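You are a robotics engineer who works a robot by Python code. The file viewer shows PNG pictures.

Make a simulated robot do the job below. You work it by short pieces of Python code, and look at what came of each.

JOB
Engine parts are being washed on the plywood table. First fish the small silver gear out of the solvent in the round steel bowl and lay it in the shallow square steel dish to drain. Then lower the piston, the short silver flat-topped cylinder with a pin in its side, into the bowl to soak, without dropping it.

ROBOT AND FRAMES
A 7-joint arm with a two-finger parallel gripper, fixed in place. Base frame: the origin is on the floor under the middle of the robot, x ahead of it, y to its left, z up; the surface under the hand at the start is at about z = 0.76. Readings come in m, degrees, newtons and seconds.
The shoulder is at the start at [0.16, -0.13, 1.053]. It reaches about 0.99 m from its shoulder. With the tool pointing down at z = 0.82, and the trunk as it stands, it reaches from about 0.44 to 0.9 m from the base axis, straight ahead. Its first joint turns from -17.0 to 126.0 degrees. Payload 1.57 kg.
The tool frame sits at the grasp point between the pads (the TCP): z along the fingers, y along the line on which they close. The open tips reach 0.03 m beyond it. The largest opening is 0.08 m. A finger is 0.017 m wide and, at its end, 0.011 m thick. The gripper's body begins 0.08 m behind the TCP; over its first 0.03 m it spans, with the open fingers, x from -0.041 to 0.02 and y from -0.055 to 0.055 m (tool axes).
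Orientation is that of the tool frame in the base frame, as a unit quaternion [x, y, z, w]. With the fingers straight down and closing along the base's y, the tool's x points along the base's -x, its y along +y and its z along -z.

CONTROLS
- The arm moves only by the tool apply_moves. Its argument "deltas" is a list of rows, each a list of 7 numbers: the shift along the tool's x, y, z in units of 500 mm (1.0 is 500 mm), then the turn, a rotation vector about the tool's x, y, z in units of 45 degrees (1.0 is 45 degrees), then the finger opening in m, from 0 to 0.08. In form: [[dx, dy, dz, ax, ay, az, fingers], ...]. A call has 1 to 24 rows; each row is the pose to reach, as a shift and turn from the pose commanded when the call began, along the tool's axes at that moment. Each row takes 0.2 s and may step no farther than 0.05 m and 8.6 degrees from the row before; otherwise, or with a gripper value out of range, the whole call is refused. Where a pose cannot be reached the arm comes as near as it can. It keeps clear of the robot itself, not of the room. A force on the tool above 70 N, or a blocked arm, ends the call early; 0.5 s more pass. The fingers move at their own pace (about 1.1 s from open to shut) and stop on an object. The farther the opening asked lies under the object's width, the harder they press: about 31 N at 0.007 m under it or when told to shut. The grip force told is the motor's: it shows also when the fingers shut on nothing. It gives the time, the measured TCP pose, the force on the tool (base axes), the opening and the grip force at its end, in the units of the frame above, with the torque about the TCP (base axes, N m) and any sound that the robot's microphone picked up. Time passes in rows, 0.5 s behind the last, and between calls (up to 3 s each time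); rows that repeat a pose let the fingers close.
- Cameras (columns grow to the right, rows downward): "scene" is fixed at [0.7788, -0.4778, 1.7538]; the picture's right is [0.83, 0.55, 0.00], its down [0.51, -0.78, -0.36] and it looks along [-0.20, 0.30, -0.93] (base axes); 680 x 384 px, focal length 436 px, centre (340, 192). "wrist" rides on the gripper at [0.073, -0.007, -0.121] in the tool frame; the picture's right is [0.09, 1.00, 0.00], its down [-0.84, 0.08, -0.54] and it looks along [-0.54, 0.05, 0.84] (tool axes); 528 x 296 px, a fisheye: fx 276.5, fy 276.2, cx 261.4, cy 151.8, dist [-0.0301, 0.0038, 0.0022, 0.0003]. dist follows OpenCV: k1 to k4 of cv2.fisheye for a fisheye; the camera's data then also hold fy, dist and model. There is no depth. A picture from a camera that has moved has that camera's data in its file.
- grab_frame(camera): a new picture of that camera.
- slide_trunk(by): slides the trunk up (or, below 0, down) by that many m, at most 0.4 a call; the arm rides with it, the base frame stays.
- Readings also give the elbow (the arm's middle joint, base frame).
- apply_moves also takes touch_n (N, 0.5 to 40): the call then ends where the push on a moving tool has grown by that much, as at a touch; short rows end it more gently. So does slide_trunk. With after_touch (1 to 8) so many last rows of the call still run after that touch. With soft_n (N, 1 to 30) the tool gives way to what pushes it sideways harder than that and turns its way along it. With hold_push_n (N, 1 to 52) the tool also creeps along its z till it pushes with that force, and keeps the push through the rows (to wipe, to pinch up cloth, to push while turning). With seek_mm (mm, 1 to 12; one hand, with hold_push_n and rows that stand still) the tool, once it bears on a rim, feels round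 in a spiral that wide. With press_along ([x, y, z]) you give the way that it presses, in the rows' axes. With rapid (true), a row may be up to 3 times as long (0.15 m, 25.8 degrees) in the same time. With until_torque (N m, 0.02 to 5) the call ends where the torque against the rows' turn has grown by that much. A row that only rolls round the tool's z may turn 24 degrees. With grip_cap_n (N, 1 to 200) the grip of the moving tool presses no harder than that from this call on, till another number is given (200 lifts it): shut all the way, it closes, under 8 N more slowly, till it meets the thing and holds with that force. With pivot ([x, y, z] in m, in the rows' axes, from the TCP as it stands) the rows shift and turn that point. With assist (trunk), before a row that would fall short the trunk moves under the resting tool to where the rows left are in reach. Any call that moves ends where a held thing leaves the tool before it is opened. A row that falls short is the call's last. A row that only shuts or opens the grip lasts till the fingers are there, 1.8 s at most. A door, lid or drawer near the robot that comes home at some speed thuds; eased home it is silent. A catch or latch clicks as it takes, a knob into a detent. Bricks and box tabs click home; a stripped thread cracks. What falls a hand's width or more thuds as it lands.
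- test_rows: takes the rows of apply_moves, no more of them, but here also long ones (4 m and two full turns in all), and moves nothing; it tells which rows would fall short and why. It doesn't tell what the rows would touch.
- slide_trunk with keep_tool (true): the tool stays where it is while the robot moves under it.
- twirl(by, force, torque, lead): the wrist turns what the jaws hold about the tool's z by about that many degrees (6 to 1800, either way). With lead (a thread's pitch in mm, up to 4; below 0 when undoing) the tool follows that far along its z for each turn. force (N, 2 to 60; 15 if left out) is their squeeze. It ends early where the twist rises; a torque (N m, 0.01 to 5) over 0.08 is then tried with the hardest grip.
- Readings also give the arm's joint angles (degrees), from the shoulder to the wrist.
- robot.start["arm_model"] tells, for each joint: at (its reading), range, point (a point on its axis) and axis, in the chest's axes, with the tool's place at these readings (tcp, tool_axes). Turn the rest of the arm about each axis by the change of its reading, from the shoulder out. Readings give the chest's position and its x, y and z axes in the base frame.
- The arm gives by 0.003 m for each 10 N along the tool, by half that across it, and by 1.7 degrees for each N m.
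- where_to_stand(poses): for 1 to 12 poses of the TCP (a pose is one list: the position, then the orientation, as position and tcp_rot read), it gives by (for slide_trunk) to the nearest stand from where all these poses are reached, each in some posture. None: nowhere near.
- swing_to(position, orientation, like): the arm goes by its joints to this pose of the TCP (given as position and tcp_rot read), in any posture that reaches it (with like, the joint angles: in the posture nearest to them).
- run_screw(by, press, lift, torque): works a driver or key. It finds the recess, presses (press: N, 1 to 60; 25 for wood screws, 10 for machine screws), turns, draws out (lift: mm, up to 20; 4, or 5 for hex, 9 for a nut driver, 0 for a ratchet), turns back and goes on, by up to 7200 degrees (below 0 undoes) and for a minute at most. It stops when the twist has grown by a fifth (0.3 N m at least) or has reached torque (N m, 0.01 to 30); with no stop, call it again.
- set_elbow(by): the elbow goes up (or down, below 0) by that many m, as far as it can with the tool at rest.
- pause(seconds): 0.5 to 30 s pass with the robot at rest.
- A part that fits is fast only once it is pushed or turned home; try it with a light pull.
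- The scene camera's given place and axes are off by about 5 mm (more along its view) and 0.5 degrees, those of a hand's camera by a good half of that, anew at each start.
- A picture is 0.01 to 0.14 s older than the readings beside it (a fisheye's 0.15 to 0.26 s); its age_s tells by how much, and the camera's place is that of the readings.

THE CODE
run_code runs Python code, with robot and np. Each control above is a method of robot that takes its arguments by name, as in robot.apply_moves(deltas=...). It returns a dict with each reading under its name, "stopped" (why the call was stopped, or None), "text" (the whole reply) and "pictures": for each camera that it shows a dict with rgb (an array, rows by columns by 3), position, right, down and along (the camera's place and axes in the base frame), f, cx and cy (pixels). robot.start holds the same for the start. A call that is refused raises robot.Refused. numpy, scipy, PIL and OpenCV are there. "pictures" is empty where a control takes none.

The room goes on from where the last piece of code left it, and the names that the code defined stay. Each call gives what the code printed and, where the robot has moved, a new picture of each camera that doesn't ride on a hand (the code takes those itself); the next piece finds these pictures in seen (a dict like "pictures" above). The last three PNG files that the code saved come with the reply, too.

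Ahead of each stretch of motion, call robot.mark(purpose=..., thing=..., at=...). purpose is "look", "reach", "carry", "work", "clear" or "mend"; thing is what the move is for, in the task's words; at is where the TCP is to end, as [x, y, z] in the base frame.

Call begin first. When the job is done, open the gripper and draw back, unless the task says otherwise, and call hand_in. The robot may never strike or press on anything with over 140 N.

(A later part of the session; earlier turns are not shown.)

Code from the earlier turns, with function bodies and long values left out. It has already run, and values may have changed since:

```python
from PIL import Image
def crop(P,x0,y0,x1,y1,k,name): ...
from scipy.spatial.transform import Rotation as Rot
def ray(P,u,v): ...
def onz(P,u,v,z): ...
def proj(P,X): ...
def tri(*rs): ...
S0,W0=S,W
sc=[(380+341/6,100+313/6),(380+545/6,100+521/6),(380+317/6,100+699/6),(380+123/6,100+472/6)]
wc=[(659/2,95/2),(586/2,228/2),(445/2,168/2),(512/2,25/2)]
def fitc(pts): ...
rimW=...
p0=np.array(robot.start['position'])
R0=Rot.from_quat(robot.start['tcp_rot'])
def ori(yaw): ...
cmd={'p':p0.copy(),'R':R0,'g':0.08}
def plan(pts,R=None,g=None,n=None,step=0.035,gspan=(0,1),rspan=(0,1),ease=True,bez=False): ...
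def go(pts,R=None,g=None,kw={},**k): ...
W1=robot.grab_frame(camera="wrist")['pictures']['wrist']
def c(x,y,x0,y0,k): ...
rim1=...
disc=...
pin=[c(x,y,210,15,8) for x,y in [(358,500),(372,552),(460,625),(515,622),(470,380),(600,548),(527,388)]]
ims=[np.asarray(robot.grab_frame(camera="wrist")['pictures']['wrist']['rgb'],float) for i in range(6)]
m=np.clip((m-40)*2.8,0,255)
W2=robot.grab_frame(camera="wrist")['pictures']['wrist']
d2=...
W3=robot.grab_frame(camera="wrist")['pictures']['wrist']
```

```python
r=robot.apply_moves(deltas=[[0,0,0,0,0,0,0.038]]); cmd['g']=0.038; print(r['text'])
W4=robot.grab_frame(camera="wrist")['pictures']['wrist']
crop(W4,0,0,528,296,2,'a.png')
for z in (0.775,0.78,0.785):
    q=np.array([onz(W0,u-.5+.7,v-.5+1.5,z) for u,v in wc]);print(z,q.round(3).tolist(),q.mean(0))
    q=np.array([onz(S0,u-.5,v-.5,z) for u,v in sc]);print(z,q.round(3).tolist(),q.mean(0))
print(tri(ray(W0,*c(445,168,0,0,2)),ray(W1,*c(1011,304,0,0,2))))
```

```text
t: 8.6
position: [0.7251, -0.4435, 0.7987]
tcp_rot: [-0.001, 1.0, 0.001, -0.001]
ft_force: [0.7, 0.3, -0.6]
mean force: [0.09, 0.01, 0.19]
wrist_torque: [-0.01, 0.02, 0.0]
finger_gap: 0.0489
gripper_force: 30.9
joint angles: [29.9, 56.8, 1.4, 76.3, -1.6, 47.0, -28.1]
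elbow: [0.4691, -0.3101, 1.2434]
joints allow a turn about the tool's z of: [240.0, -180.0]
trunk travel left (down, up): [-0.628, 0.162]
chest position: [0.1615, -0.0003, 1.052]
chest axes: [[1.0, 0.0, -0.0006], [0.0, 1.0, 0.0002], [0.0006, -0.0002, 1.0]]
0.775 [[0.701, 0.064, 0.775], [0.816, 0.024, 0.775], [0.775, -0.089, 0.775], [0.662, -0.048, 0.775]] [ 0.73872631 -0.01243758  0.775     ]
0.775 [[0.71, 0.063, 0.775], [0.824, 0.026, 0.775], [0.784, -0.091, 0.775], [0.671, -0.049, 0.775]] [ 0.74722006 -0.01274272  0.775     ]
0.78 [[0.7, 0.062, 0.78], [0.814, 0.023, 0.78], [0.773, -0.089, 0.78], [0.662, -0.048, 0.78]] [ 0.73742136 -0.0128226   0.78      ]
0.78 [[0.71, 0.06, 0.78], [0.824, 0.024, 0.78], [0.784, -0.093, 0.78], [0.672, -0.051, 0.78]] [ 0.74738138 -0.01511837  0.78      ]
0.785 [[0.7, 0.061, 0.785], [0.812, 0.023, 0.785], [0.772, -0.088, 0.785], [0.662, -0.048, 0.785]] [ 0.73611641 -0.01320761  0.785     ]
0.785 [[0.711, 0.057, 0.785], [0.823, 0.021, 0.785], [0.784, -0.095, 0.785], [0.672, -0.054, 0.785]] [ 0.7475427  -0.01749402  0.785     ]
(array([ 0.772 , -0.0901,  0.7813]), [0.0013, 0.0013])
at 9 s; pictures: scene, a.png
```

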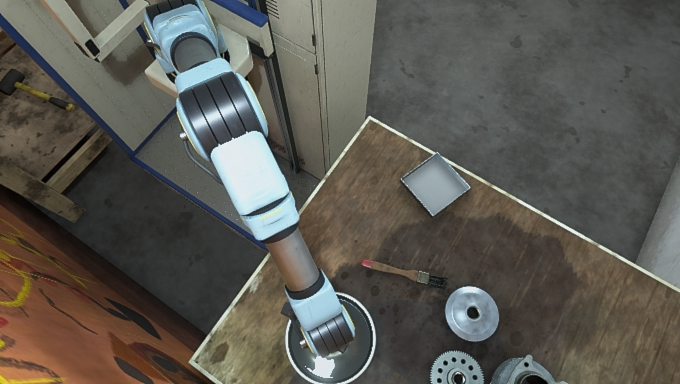

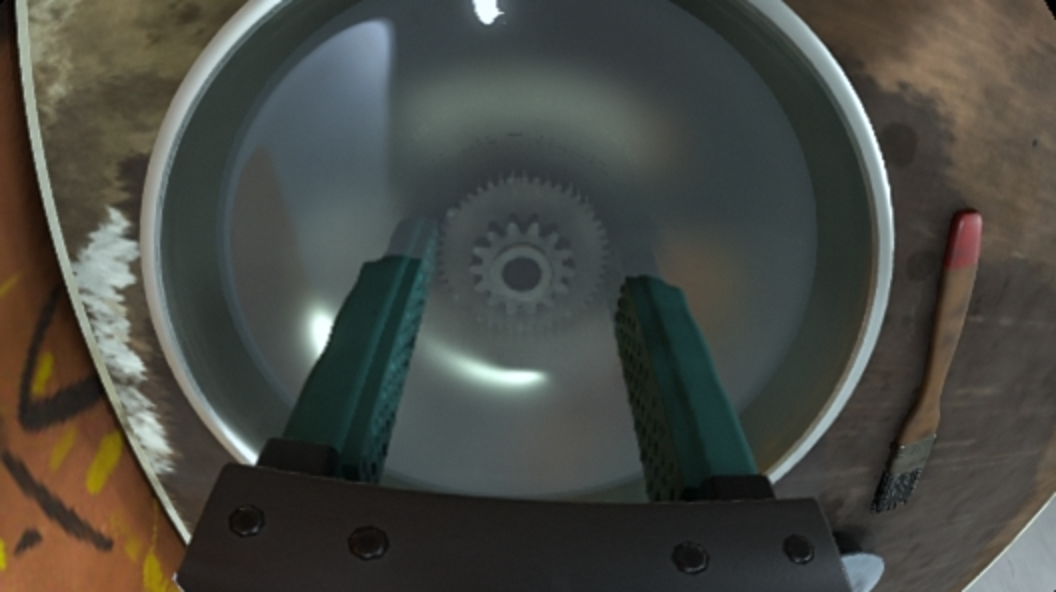

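```python
robot.mark(purpose="carry",thing="small silver gear",at=[0.738,-0.014,0.797])
r=go([[0.7255,-0.4448,0.885]],n=8)
W5=robot.grab_frame(camera="wrist")['pictures']['wrist']
crop(W5,0,0,528,296,2,'a.png');crop(W5,190,60,340,180,7,'b.png')
```

```text
t: 10.6
position: [0.7247, -0.4446, 0.8861]
tcp_rot: [-0.001, 1.0, 0.001, -0.001]
ft_force: [-0.4, -0.6, -0.9]
wrist_torque: [0.02, -0.01, 0.01]
finger_gap: 0.0484
gripper_force: 30.9
joint angles: [30.1, 49.6, 1.7, 75.5, -1.6, 55.1, -28.1]
elbow: [0.4481, -0.2954, 1.2858]
joints allow a turn about the tool's z of: [230.0, -170.0]
trunk travel left (down, up): [-0.628, 0.162]
chest position: [0.1615, -0.0003, 1.052]
chest axes: [[1.0, 0.0, -0.0007], [0.0, 1.0, 0.0003], [0.0007, -0.0003, 1.0]]
at 11 s; pictures: scene, a.png, b.png
```

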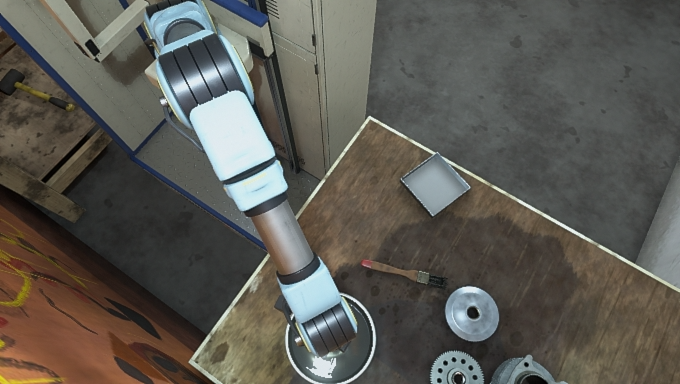

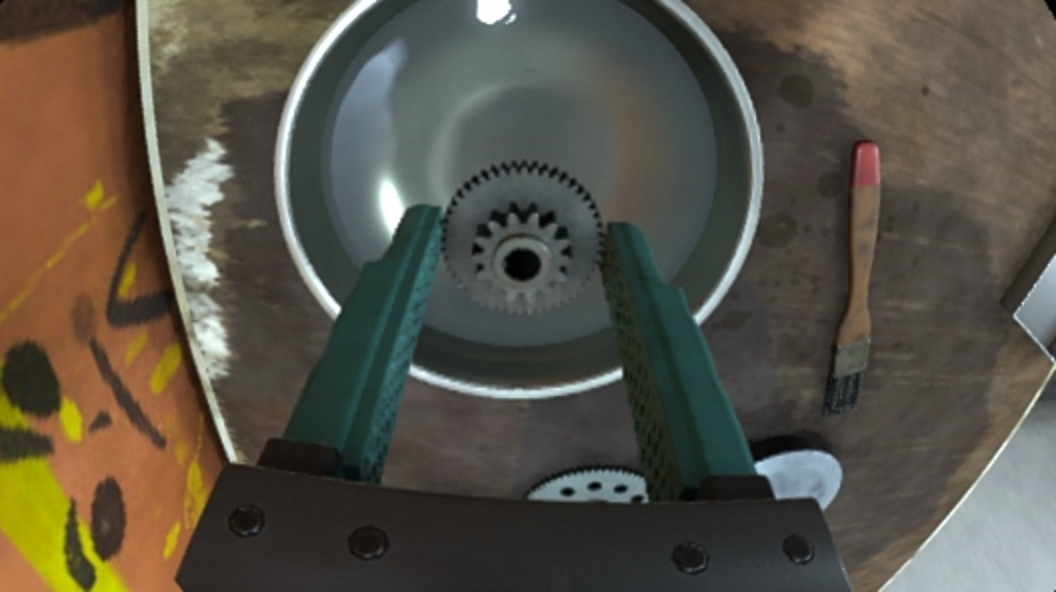

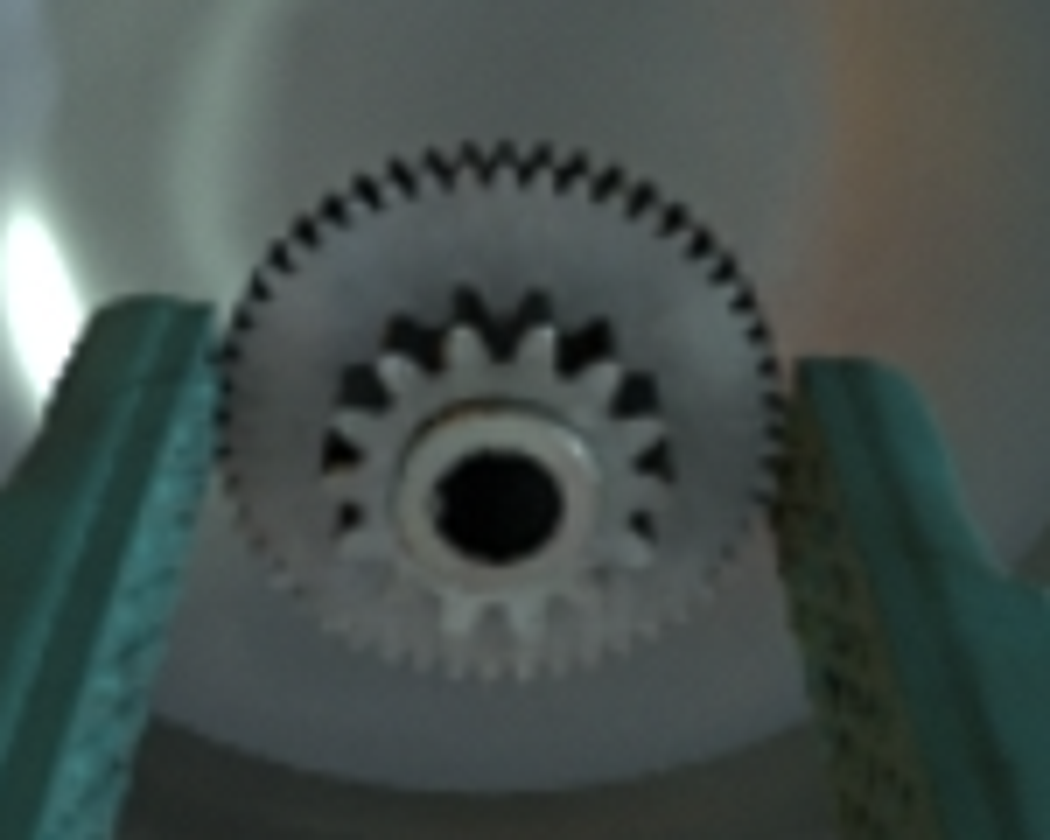

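```python
d5=[c(x,y,190,60,7) for x,y in [(488,682),(525,682),(420,672),(358,645),(280,585),(222,470),(218,410),(245,315),(340,208),(450,168),(525,165),(600,185),(710,260),(775,385),(775,480),(735,565),(655,640),(590,668)]]
p=np.array(r['position'])
for dz in (.022,.025,.028,.031,.034): print(dz,fitc([onz(W5,u+.7,v+2.3,p[2]-dz)-p for u,v in d5]))
ims=[np.asarray(robot.grab_frame(camera="wrist")['pictures']['wrist']['rgb'],float) for i in range(4)]
m=np.mean(ims,0)[60:180,190:340]; m=np.clip((m)*1.8,0,255)
Image.fromarray(m.astype(np.uint8)).resize((1050,840),Image.BICUBIC).save('a.png')
```

```text
0.022 (array([-0.0009, -0.0004]), np.float64(0.0238), np.float64(0.0003))
0.025 (array([ 0.0006, -0.0002]), np.float64(0.0243), np.float64(0.0003))
0.028 (array([ 0.0021, -0.0001]), np.float64(0.0248), np.float64(0.0003))
0.031 (array([0.0036, 0.0001]), np.float64(0.0253), np.float64(0.0004))
0.034 (array([0.0052, 0.0002]), np.float64(0.0258), np.float64(0.0004))
at 11 s; pictures: a.png
```

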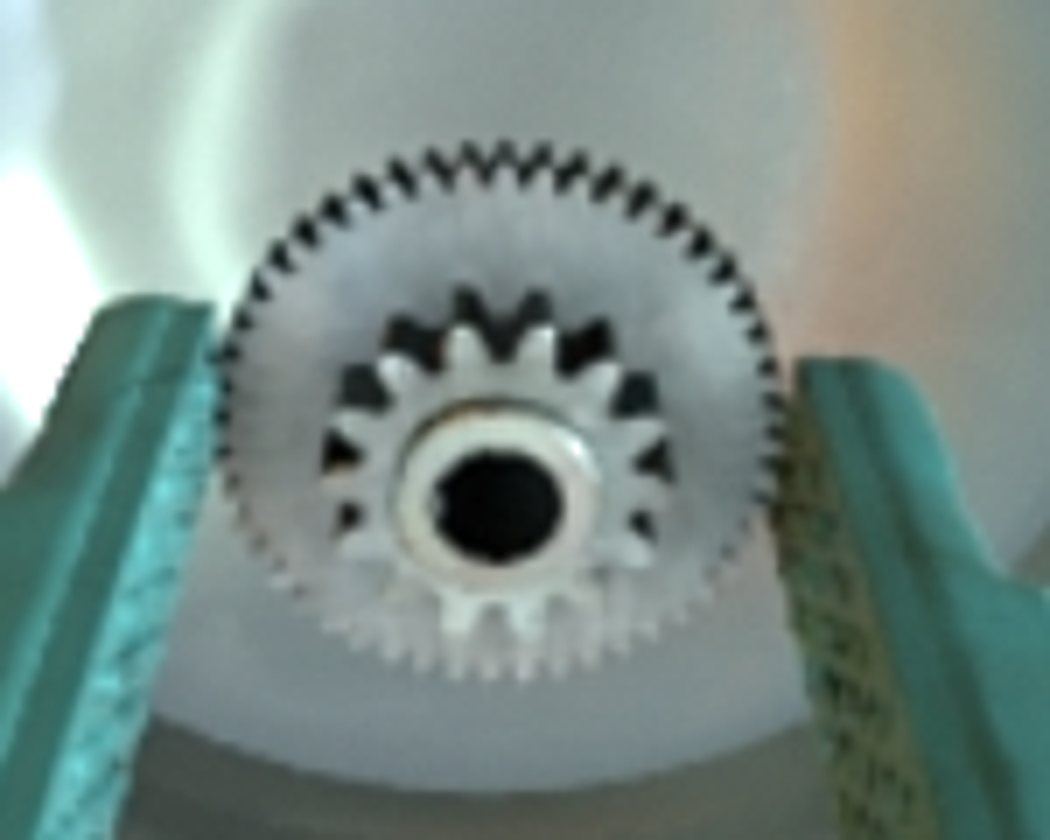

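```python
r=robot.pause(seconds=1.5);print(r['text'])
ims2=[np.asarray(robot.grab_frame(camera="wrist")['pictures']['wrist']['rgb'],float) for i in range(4)]
def holec(m):
    g=m.mean(2)[118:146,247:275];w=np.clip(35-g,0,None);yy,xx=np.mgrid[118:146,247:275];return (w*xx).sum()/w.sum(),(w*yy).sum()/w.sum()
print(holec(np.mean(ims,0)),holec(np.mean(ims2,0)))
m=np.mean(ims2,0)[60:180,190:340]; m=np.clip((m)*1.8,0,255)
Image.fromarray(m.astype(np.uint8)).resize((1050,840),Image.BICUBIC).save('a.png')
```

```text
t: 12.2
position: [0.7247, -0.4445, 0.8858]
tcp_rot: [-0.001, 1.0, 0.001, -0.001]
ft_force: [0.3, 0.8, -1.6]
mean force: [-0.06, 0.26, -1.39]
wrist_torque: [0.02, -0.01, -0.01]
finger_gap: 0.0484
gripper_force: 31.2
joint angles: [30.1, 49.6, 1.7, 75.5, -1.6, 55.1, -28.1]
elbow: [0.4495, -0.2955, 1.2836]
trunk travel left (down, up): [-0.628, 0.162]
chest position: [0.1615, -0.0003, 1.052]
chest axes: [[1.0, 0.0, -0.0007], [0.0, 1.0, 0.0003], [0.0007, -0.0003, 1.0]]
(np.float64(260.46683658692), np.float64(131.93329664600594)) (np.float64(260.50027367268746), np.float64(131.9222488877661))
at 12 s; pictures: scene, a.png
```

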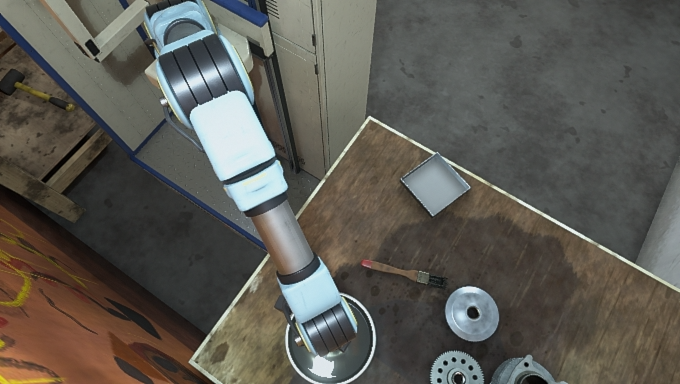

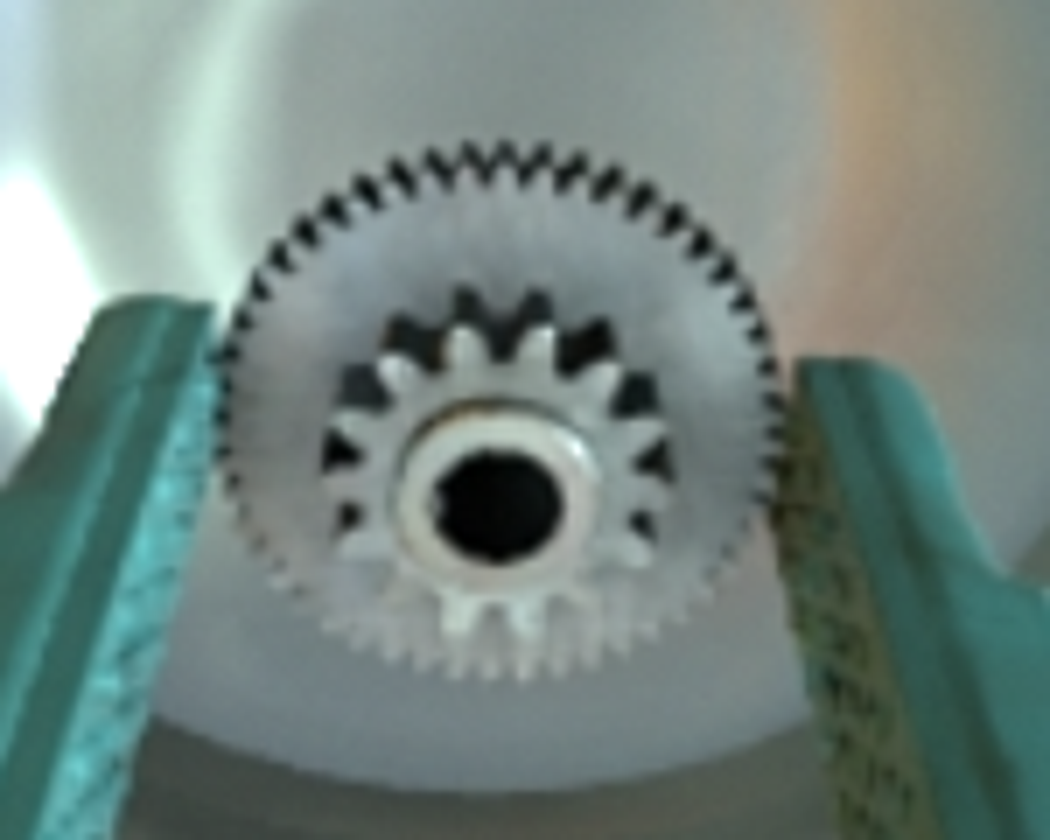

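```python
pts=[[0.729,-0.30,0.888],[0.737,-0.03,0.885],[0.737,-0.014,0.86],[0.737,-0.014,0.822]]
rows,*_=plan(pts,ori(-19),bez=True,n=22);print(robot.test_rows(deltas=rows)['text'])
r=go(pts,ori(-19),bez=True,n=22)
W6=robot.grab_frame(camera="wrist")['pictures']['wrist']
crop(W6,0,0,528,296,2,'a.png')
```

```text
every row is in reach
t: 17.4
position: [0.7351, -0.0143, 0.8226]
tcp_rot: [0.163, 0.987, -0.001, 0.001]
ft_force: [0.7, -0.3, -0.2]
wrist_torque: [0.05, 0.01, 0.01]
finger_gap: 0.0484
gripper_force: 30.5
joint angles: [-5.6, 48.1, 8.5, 91.6, -9.9, 40.9, 37.6]
elbow: [0.4867, -0.0901, 1.2928]
joints allow a turn about the tool's z of: [140.0, -250.0]
trunk travel left (down, up): [-0.628, 0.162]
chest position: [0.1615, 0.0003, 1.0515]
chest axes: [[1.0, 0.0, -0.0007], [0.0, 1.0, -0.0003], [0.0007, 0.0003, 1.0]]
at 17 s; pictures: scene, a.png
```

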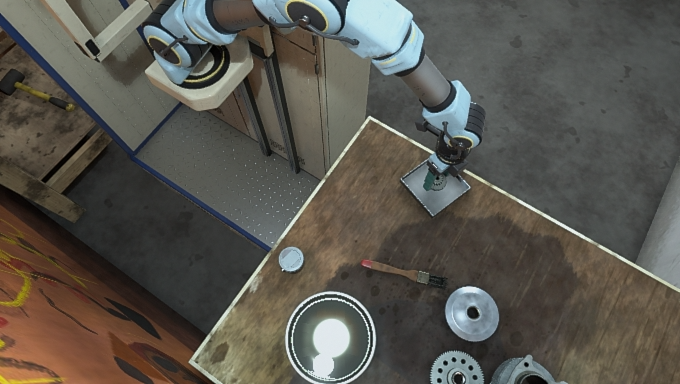

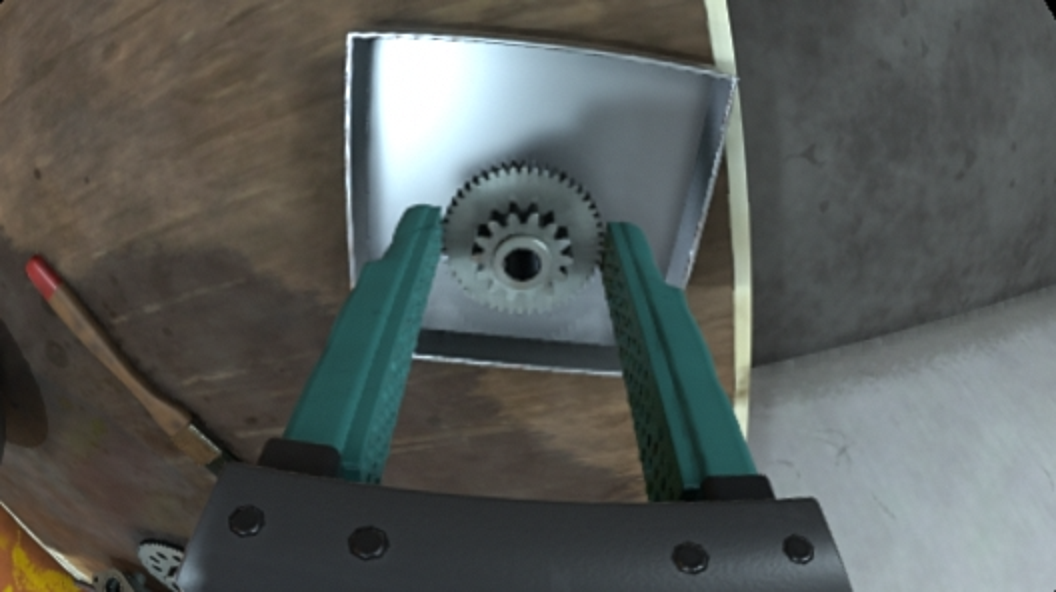

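```python
def lower(zs,touch):
    z0=cmd['p'][2]
    rows=[[*(cmd['R'].inv().apply([0,0,z-z0])/0.5),0,0,0,cmd['g']] for z in zs]
    r=robot.apply_moves(deltas=[[float(x) for x in q] for q in rows],touch_n=touch)
    if r['stopped']: cmd.update(p=np.array(r['position']),R=Rot.from_quat(r['tcp_rot']))
    else: cmd['p'][2]=zs[-1]
    print(r['text']);return r
r=lower([0.8175,0.813,0.809,0.8055,0.803,0.801,0.7995,0.798,0.7965,0.795,0.7935,0.792,0.7905],2.5)
W7=robot.grab_frame(camera="wrist")['pictures']['wrist']
crop(W7,0,0,528,296,2,'a.png')
```

```text
t: 20.2
position: [0.7368, -0.0154, 0.7972]
tcp_rot: [0.163, 0.987, -0.001, 0.001]
ft_force: [-0.6, -0.1, -0.2]
wrist_torque: [0.01, 0.02, -0.01]
finger_gap: 0.0484
gripper_force: 31.5
joint angles: [-5.9, 50.8, 8.0, 91.2, -10.2, 38.7, 37.8]
elbow: [0.4938, -0.0903, 1.2787]
joints allow a turn about the tool's z of: [140.0, -250.0]
trunk travel left (down, up): [-0.628, 0.162]
chest position: [0.1615, 0.0003, 1.0515]
chest axes: [[1.0, 0.0, -0.0007], [0.0, 1.0, -0.0003], [0.0007, 0.0003, 1.0]]
stopped in row 11: the force on the tool changed by as much as was asked; the commanded pose now lies on the row's line, as far along as the tool got
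at 20 s; pictures: scene, a.png
```

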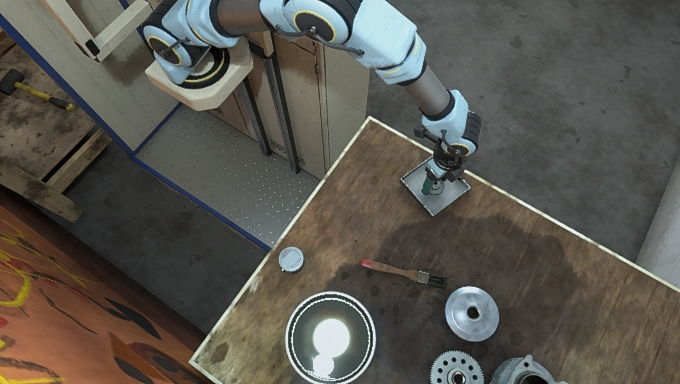

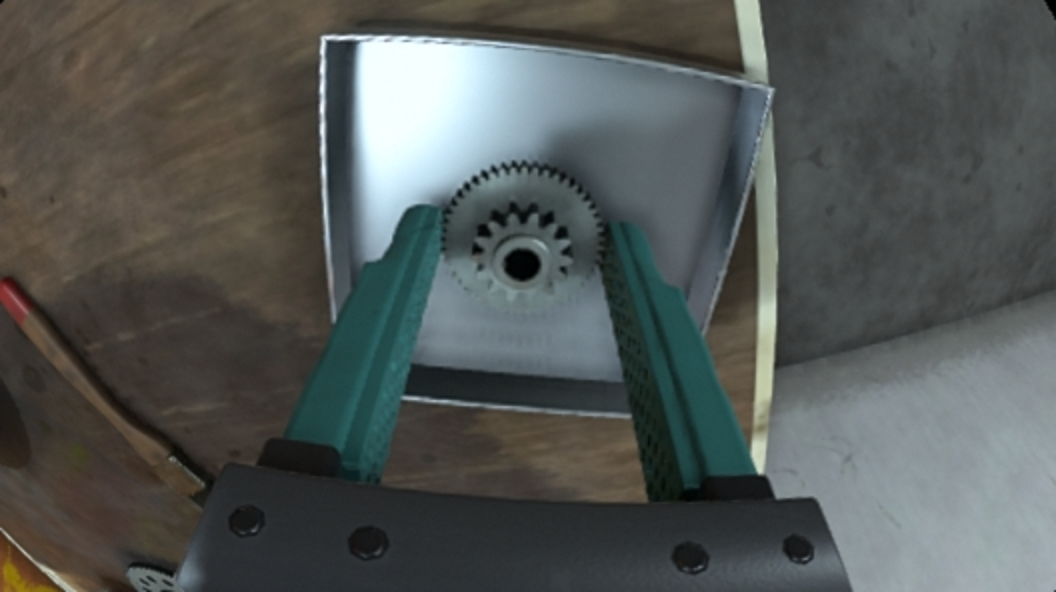

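```python
robot.mark(purpose="clear",thing="small silver gear",at=[0.737,-0.015,0.85])
r=robot.apply_moves(deltas=[[0,0,0,0,0,0,0.074]]); cmd['g']=0.074; print(r['text'])
r=go([[cmd['p'][0],cmd['p'][1],0.85]],n=4)
W8=robot.grab_frame(camera="wrist")['pictures']['wrist']
crop(W8,0,0,528,296,2,'a.png')
robot.mark(purpose="reach",thing="piston",at=[0.560,-0.357,0.805])
pts=[[0.725,-0.04,0.90],[0.59,-0.30,0.92],[0.560,-0.357,0.885]]
rows,*_=plan(pts,ori(-102),bez=True,n=17);t=robot.test_rows(deltas=rows)['text'];print(t)
if 'every row is in reach' in t:
    r=go(pts,ori(-102),bez=True,n=17)
    W9=robot.grab_frame(camera="wrist")['pictures']['wrist']
    crop(W9,0,0,528,296,2,'b.png');crop(W9,195,15,335,155,7,'c.png')
```

```text
t: 20.9
position: [0.7373, -0.015, 0.7973]
tcp_rot: [0.163, 0.987, -0.001, 0.001]
ft_force: [1.3, 0.3, -0.7]
mean force: [0.09, -0.06, -0.24]
wrist_torque: [-0.02, 0.01, -0.01]
finger_gap: 0.0743
gripper_force: 0.1
joint angles: [-6.0, 50.8, 8.0, 91.0, -10.2, 38.8, 37.8]
elbow: [0.4938, -0.0903, 1.2787]
joints allow a turn about the tool's z of: [140.0, -250.0]
trunk travel left (down, up): [-0.628, 0.162]
chest position: [0.1615, 0.0003, 1.0515]
chest axes: [[1.0, 0.0, -0.0007], [0.0, 1.0, -0.0003], [0.0007, 0.0003, 1.0]]
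t: 22.2
position: [0.7374, -0.0159, 0.8502]
tcp_rot: [0.163, 0.987, -0.001, 0.001]
ft_force: [0.6, -0.7, 0.7]
wrist_torque: [-0.02, 0.01, -0.01]
finger_gap: 0.0743
gripper_force: 0.0
joint angles: [-5.3, 45.6, 8.8, 91.2, -9.3, 43.9, 37.0]
elbow: [0.4721, -0.0945, 1.3072]
joints allow a turn about the tool's z of: [140.0, -250.0]
trunk travel left (down, up): [-0.628, 0.162]
chest position: [0.1615, 0.0003, 1.0515]
chest axes: [[1.0, 0.0, -0.0007], [0.0, 1.0, -0.0003], [0.0007, 0.0003, 1.0]]
every row is in reach
t: 26.5
position: [0.5595, -0.3554, 0.8841]
tcp_rot: [0.778, 0.629, 0.002, -0.003]
ft_force: [0.0, 0.5, 0.2]
wrist_torque: [0.0, 0.01, -0.02]
finger_gap: 0.0743
gripper_force: 0.1
joint angles: [19.7, 29.5, -12.2, 117.7, 11.3, 34.1, 62.2]
elbow: [0.3747, -0.2166, 1.3843]
joints allow a turn about the tool's z of: [140.0, -300.0]
trunk travel left (down, up): [-0.628, 0.162]
chest position: [0.1613, -0.0001, 1.0515]
chest axes: [[1.0, 0.0, -0.0005], [0.0, 1.0, 0.0001], [0.0005, -0.0001, 1.0]]
at 27 s; pictures: scene, a.png, b.png, c.png
```

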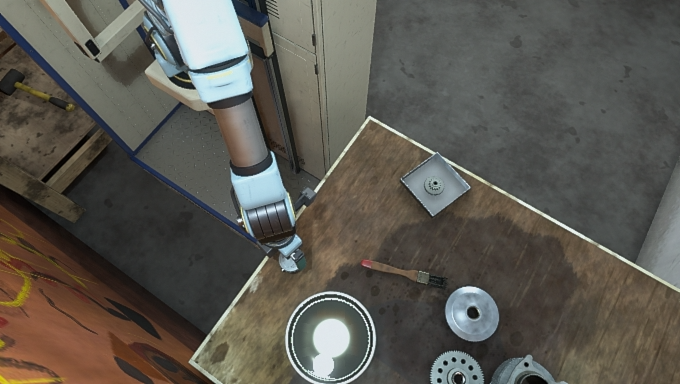

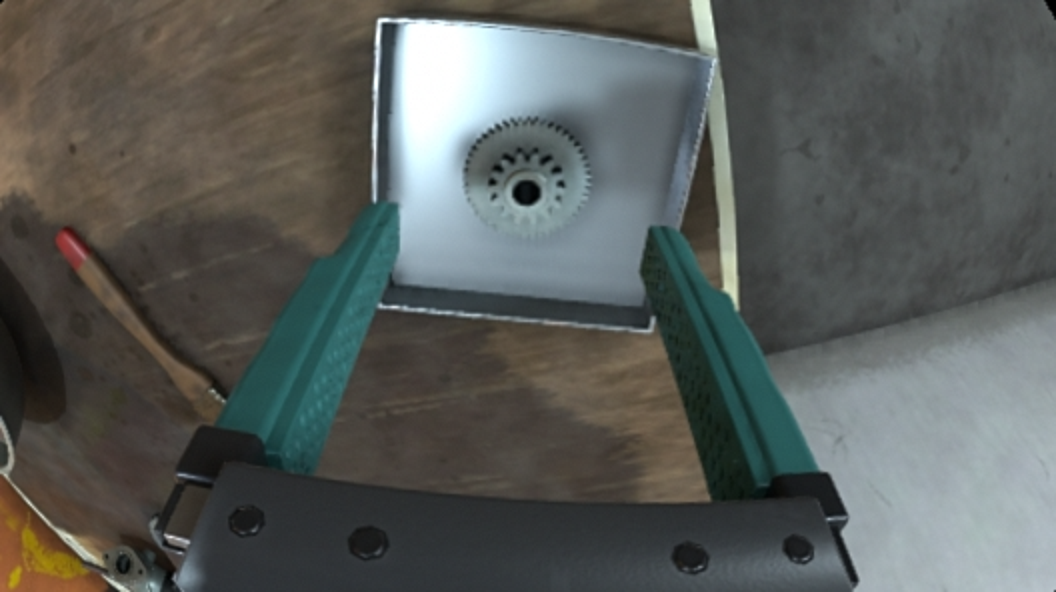

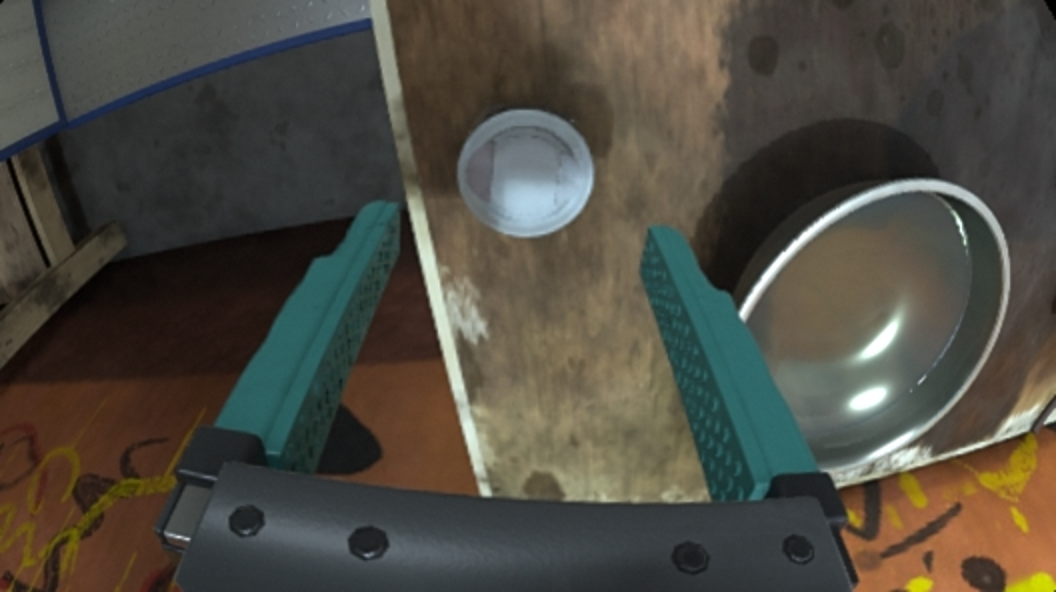

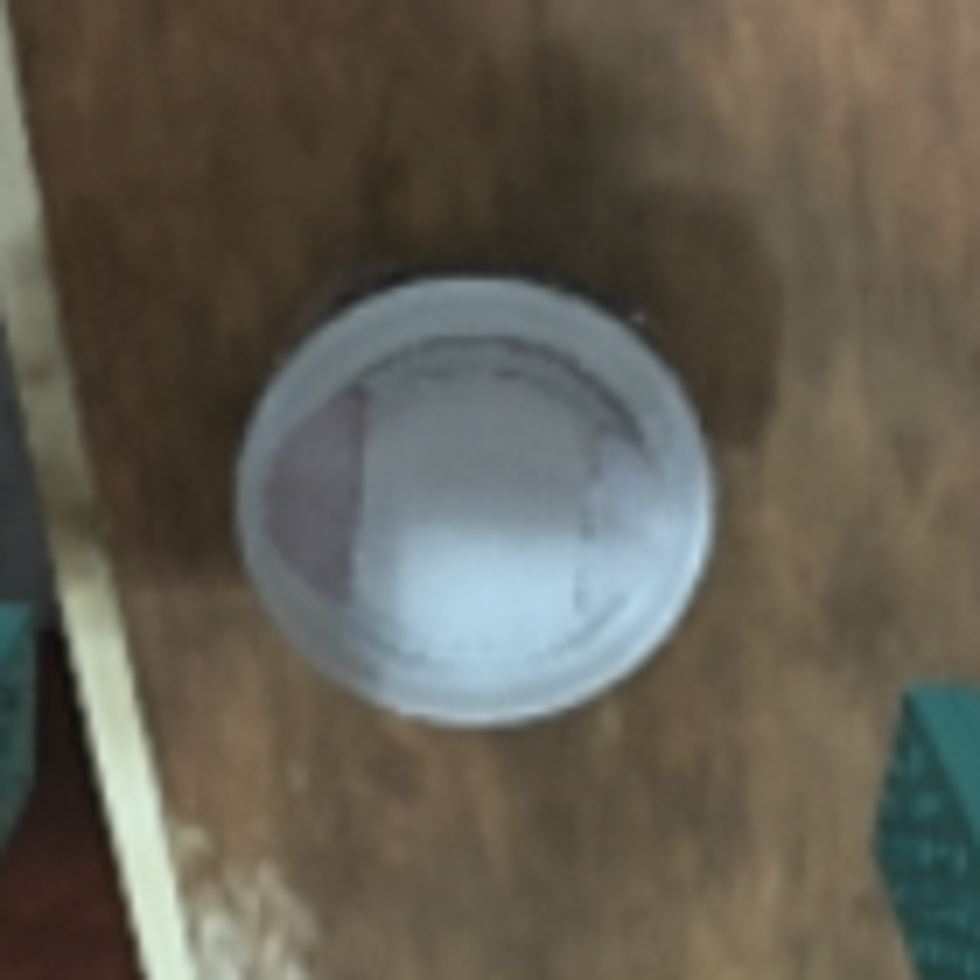

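```python
pw=[c(x,y,195,15,7) for x,y in [(475,277),(237,495),(715,505),(478,727),(310,335),(645,345),(305,655),(645,660)]]
ps=[c(x,y,270,240,20) for x,y in [(430,132),(178,385),(670,375),(420,622),(255,200),(600,205),(595,555),(245,550)]]
for z in (.79,.795,.80,.805,.81,.815):
    print(z,fitc([onz(W9,u+.5,v+1.8,z) for u,v in pw]),fitc([onz(S0,u,v,z) for u,v in ps]))
rim9=[c(x,y,0,0,2) for x,y in [(745,312),(790,247),(850,205),(920,185),(975,203),(1003,265),(990,340),(950,400),(890,445)]]
for z in (.82,.825,.83):print(z,fitc([onz(W9,u+.5,v+1.8,z) for u,v in rim9]),fitc([onz(W1,u+.5,v+1.8,z) for u,v in rim1]))
print('spot',onz(W9,*c(763+1,55+3.6,0,0,2),.76),onz(S0,*c(568,334,250,220,6),.76),onz(W1,*c(804,87.6,0,0,2),.76))
```

```text
0.79 (array([ 0.5581, -0.3598]), np.float64(0.0282), np.float64(0.0002)) (array([ 0.5677, -0.3586]), np.float64(0.0277), np.float64(0.0004))
0.795 (array([ 0.5583, -0.358 ]), np.float64(0.0276), np.float64(0.0002)) (array([ 0.5688, -0.3593]), np.float64(0.0276), np.float64(0.0004))
0.8 (array([ 0.5584, -0.3563]), np.float64(0.0269), np.float64(0.0002)) (array([ 0.5699, -0.3599]), np.float64(0.0274), np.float64(0.0004))
0.805 (array([ 0.5586, -0.3545]), np.float64(0.0263), np.float64(0.0002)) (array([ 0.571 , -0.3605]), np.float64(0.0273), np.float64(0.0004))
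0.81 (array([ 0.5588, -0.3528]), np.float64(0.0256), np.float64(0.0002)) (array([ 0.5721, -0.3611]), np.float64(0.0272), np.float64(0.0004))
0.815 (array([ 0.559, -0.351]), np.float64(0.025), np.float64(0.0002)) (array([ 0.5732, -0.3617]), np.float64(0.027), np.float64(0.0004))
0.82 (array([ 0.7292, -0.4522]), np.float64(0.0903), np.float64(0.001)) (array([ 0.7285, -0.4439]), np.float64(0.0916), np.float64(0.0004))
0.825 (array([ 0.7248, -0.4477]), np.float64(0.0879), np.float64(0.001)) (array([ 0.7267, -0.4443]), np.float64(0.0893), np.float64(0.0004))
0.83 (array([ 0.7204, -0.4431]), np.float64(0.0855), np.float64(0.001)) (array([ 0.7248, -0.4447]), np.float64(0.087), np.float64(0.0004))
spot [ 0.67355034 -0.31835734  0.76      ] [ 0.68553607 -0.31946128  0.76      ] [ 0.67590481 -0.31472079  0.76      ]
at 27 s; pictures: none, as the robot has not moved
```

```python
robot.mark(purpose="reach",thing="piston",at=[0.5585,-0.357,0.802])
r=go([[0.5585,-0.3572,0.802]],n=8)
W10=robot.grab_frame(camera="wrist")['pictures']['wrist']
crop(W10,0,0,528,296,2,'a.png')
```

```text
t: 28.4
position: [0.5576, -0.353, 0.8002]
tcp_rot: [0.778, 0.629, 0.002, -0.003]
ft_force: [0.1, 0.5, 0.2]
wrist_torque: [-0.02, 0.02, -0.01]
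finger_gap: 0.0743
gripper_force: 0.0
joint angles: [22.5, 39.3, -8.6, 118.6, 14.7, 23.3, 59.3]
elbow: [0.4202, -0.2422, 1.3412]
joints allow a turn about the tool's z of: [150.0, -300.0]
trunk travel left (down, up): [-0.628, 0.162]
chest position: [0.1614, -0.0001, 1.0515]
chest axes: [[1.0, 0.0, -0.0006], [0.0, 1.0, 0.0001], [0.0006, -0.0001, 1.0]]
at 28 s; pictures: scene, a.png
```

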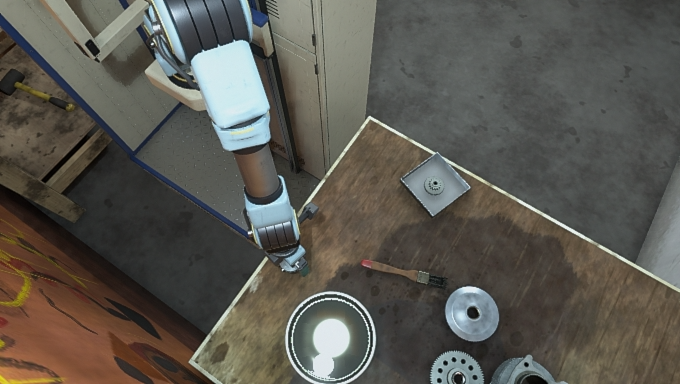

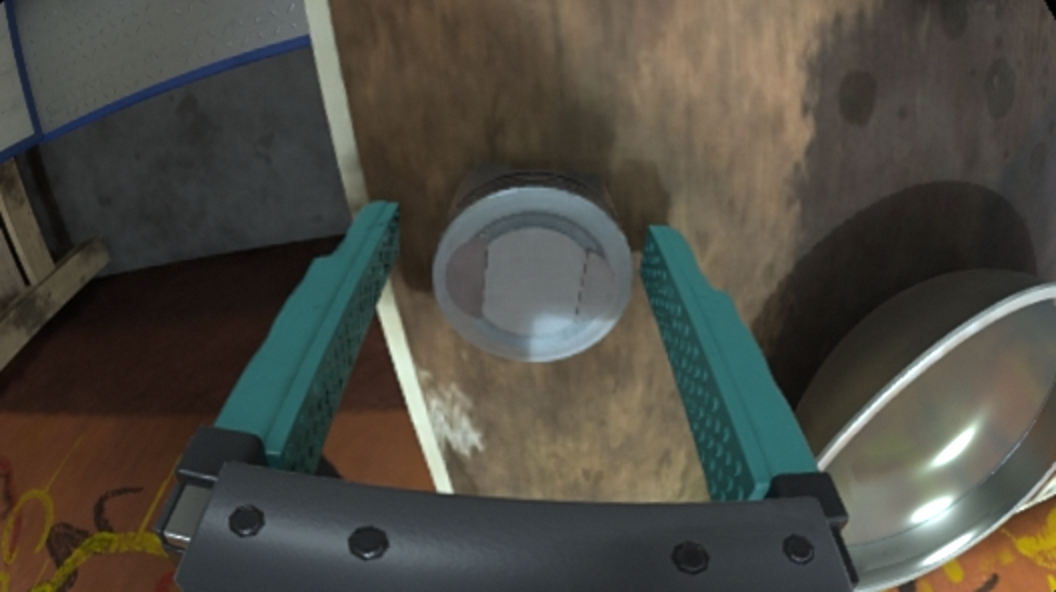

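```python
crop(W10,205,80,330,190,8,'a.png')
p10=[c(x,y,0,0,2) for x,y in [(433,272),(632,272),(533,186),(533,362),(462,211),(604,212),(462,335),(604,336)]]
for z in (.79,.793,.796,.80): print(z,fitc([onz(W10,u+.5,v+2,z) for u,v in p10]),fitc([onz(W9,u+.5,v+2,z) for u,v in pw]))
print(W10['position'],W10['position']-Rot.from_quat(r['tcp_rot']).apply(R0.inv().apply(W0['position']-p0)))
```

```text
0.79 (array([ 0.5588, -0.3574]), np.float64(0.0283), np.float64(0.0003)) (array([ 0.5581, -0.36  ]), np.float64(0.0283), np.float64(0.0002))
0.793 (array([ 0.5589, -0.3557]), np.float64(0.0276), np.float64(0.0003)) (array([ 0.5582, -0.3589]), np.float64(0.0279), np.float64(0.0002))
0.796 (array([ 0.5591, -0.3539]), np.float64(0.027), np.float64(0.0003)) (array([ 0.5583, -0.3579]), np.float64(0.0275), np.float64(0.0002))
0.8 (array([ 0.5593, -0.3516]), np.float64(0.0261), np.float64(0.0003)) (array([ 0.5584, -0.3564]), np.float64(0.0269), np.float64(0.0002))
[ 0.5651 -0.2795  0.9227] [ 0.55686776 -0.35317367  0.80088855]
at 28 s; pictures: a.png
```

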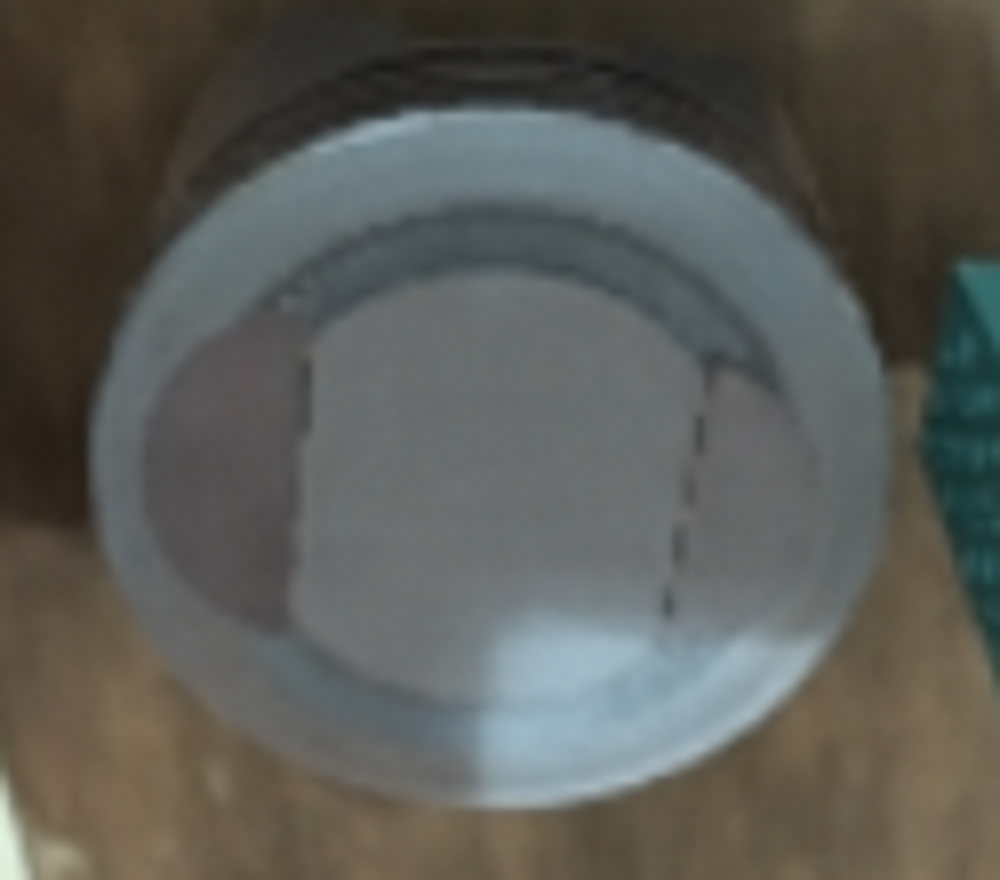

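```python
d=np.array([0.0008,-0.001,0]);t=[float(x) for x in cmd['R'].inv().apply(d)/0.5]
r=robot.apply_moves(deltas=[t+[0,0,0,0.074],t+[0,0,0,0.042]]);cmd['p']+=d;cmd['g']=0.042;print(r['text'])
W11=robot.grab_frame(camera="wrist")['pictures']['wrist']
crop(W11,0,0,528,296,2,'a.png')
```

```text
t: 29.3
position: [0.5561, -0.3553, 0.8013]
tcp_rot: [0.777, 0.629, 0.002, -0.002]
ft_force: [-1.1, 1.0, -0.1]
wrist_torque: [0.0, -0.06, 0.01]
finger_gap: 0.0538
gripper_force: 30.6
joint angles: [22.7, 39.2, -8.6, 118.5, 14.7, 23.4, 59.1]
elbow: [0.4205, -0.2437, 1.3391]
joints allow a turn about the tool's z of: [150.0, -300.0]
trunk travel left (down, up): [-0.628, 0.162]
chest position: [0.1613, -0.0001, 1.0515]
chest axes: [[1.0, 0.0, -0.0005], [0.0, 1.0, 0.0001], [0.0005, -0.0001, 1.0]]
at 29 s; pictures: scene, a.png
```

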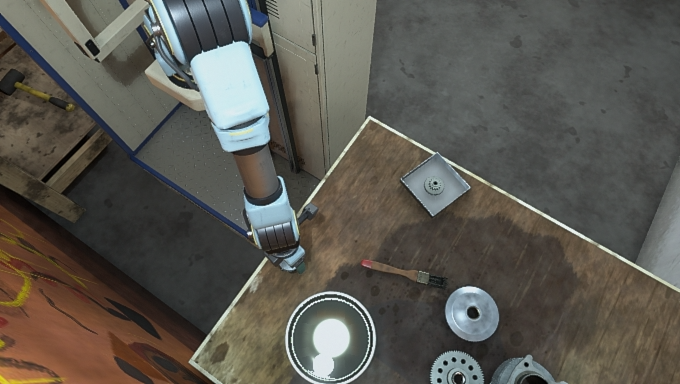

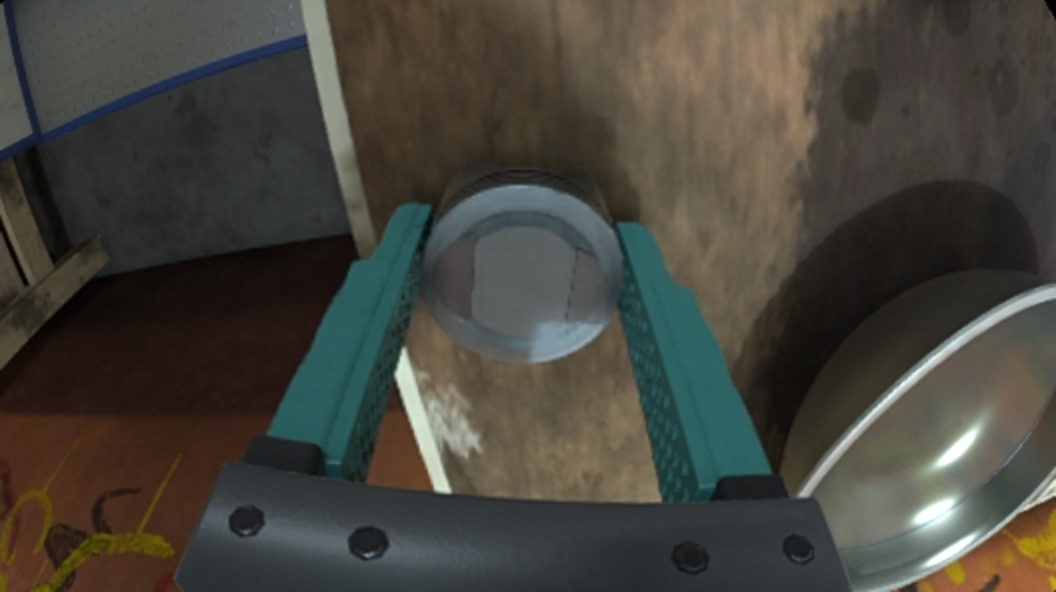

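```python
robot.mark(purpose="carry",thing="piston",at=[0.7255,-0.4455,0.805])
x,y=cmd['p'][:2]
pts=[[x,y,0.87],[x+.005,y-.003,0.915],[0.65,-0.405,0.917],[0.7255,-0.4455,0.91],[0.7255,-0.4455,0.86]]
rows,*_=plan(pts,bez=True,n=20)
for q in rows:
    X=cmd['p']+cmd['R'].apply(np.array(q[:3])*.5);print(X.round(3),round(np.hypot(X[0]-.7255,X[1]+.4455),3))
t=robot.test_rows(deltas=rows)['text'];print(t)
if 'every row is in reach' in t:
    r=go(pts,bez=True,n=20)
    W12=robot.grab_frame(camera="wrist")['pictures']['wrist']
    crop(W12,0,0,528,296,2,'a.png')
```

```text
[ 0.559 -0.358  0.804] 0.188
[ 0.559 -0.358  0.811] 0.188
[ 0.559 -0.358  0.821] 0.188
[ 0.56  -0.358  0.834] 0.187
[ 0.56  -0.359  0.85 ] 0.187
[ 0.562 -0.36   0.868] 0.185
[ 0.566 -0.362  0.888] 0.18
[ 0.578 -0.368  0.904] 0.167
[ 0.597 -0.378  0.912] 0.146
[ 0.617 -0.388  0.915] 0.123
[ 0.637 -0.399  0.915] 0.1
[ 0.657 -0.409  0.915] 0.077
[ 0.676 -0.419  0.913] 0.056
[ 0.694 -0.429  0.909] 0.036
[ 0.708 -0.436  0.902] 0.019
[ 0.718 -0.442  0.891] 0.008
[ 0.723 -0.444  0.878] 0.002
[ 0.725 -0.445  0.869] 0.0
[ 0.725 -0.445  0.862] 0.0
[ 0.726 -0.446  0.86 ] 0.0
every row is in reach
t: 33.8
position: [0.7218, -0.4439, 0.8568]
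tcp_rot: [0.778, 0.629, 0.002, -0.003]
ft_force: [1.0, 0.0, -1.1]
wrist_torque: [-0.01, -0.02, 0.01]
finger_gap: 0.0538
gripper_force: 30.5
joint angles: [22.2, 52.0, -12.2, 76.7, 12.4, 52.8, 64.7]
elbow: [0.4738, -0.2663, 1.2716]
joints allow a turn about the tool's z of: [130.0, -280.0]
trunk travel left (down, up): [-0.628, 0.162]
chest position: [0.1615, -0.0002, 1.0515]
chest axes: [[1.0, 0.0, -0.0007], [0.0, 1.0, 0.0002], [0.0007, -0.0002, 1.0]]
at 34 s; pictures: scene, a.png
```

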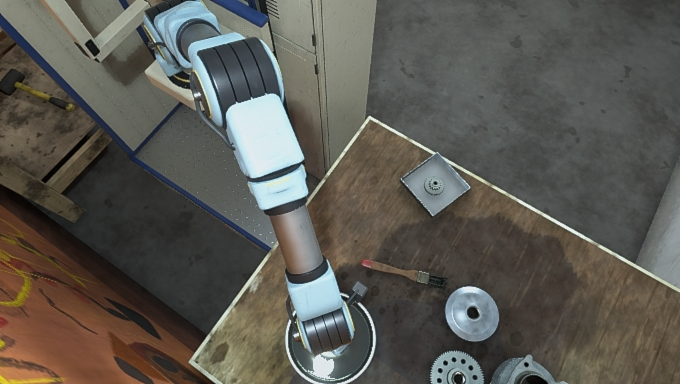

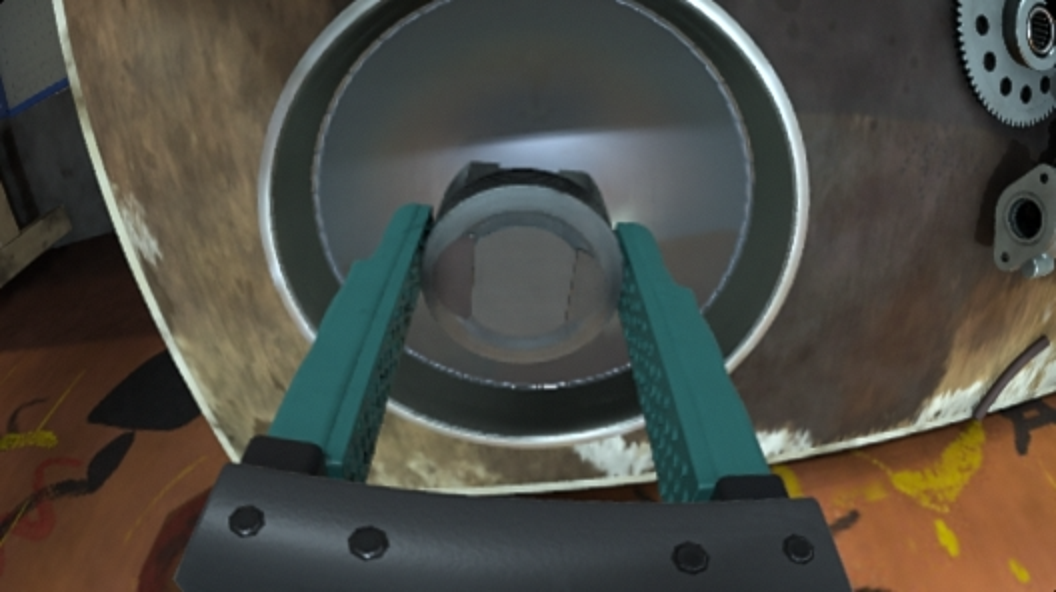

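```python
rim12=[c(x,y,0,0,2) for x,y in [(265,200),(285,90),(350,10),(295,315),(420,420),(540,441),(630,428),(765,320),(801,215),(780,100),(715,15)]]
print(fitc([onz(W12,u+.5,v+2,.826) for u,v in rim12]))
r=lower(list(np.arange(0.855,0.8149,-0.005))+[0.812,0.810,0.808,0.8065,0.805,0.8035,0.802,0.8005,0.799,0.7975],3)
W13=robot.grab_frame(camera="wrist")['pictures']['wrist']
crop(W13,0,0,528,296,2,'a.png')
```

```text
(array([ 0.7251, -0.4469]), np.float64(0.0888), np.float64(0.0007))
t: 37.3
position: [0.7236, -0.4428, 0.8036]
tcp_rot: [0.778, 0.629, 0.002, -0.003]
ft_force: [0.8, -0.8, 0.0]
wrist_torque: [-0.01, -0.06, -0.04]
finger_gap: 0.0539
gripper_force: 30.8
joint angles: [22.6, 56.7, -11.4, 76.6, 13.3, 48.2, 64.2]
elbow: [0.4871, -0.2742, 1.2423]
joints allow a turn about the tool's z of: [130.0, -280.0]
trunk travel left (down, up): [-0.628, 0.162]
chest position: [0.1614, -0.0002, 1.0515]
chest axes: [[1.0, 0.0, -0.0006], [0.0, 1.0, 0.0002], [0.0006, -0.0002, 1.0]]
stopped in row 15: the force on the tool changed by as much as was asked; the commanded pose now lies on the row's line, as far along as the tool got
at 37 s; pictures: scene, a.png
```

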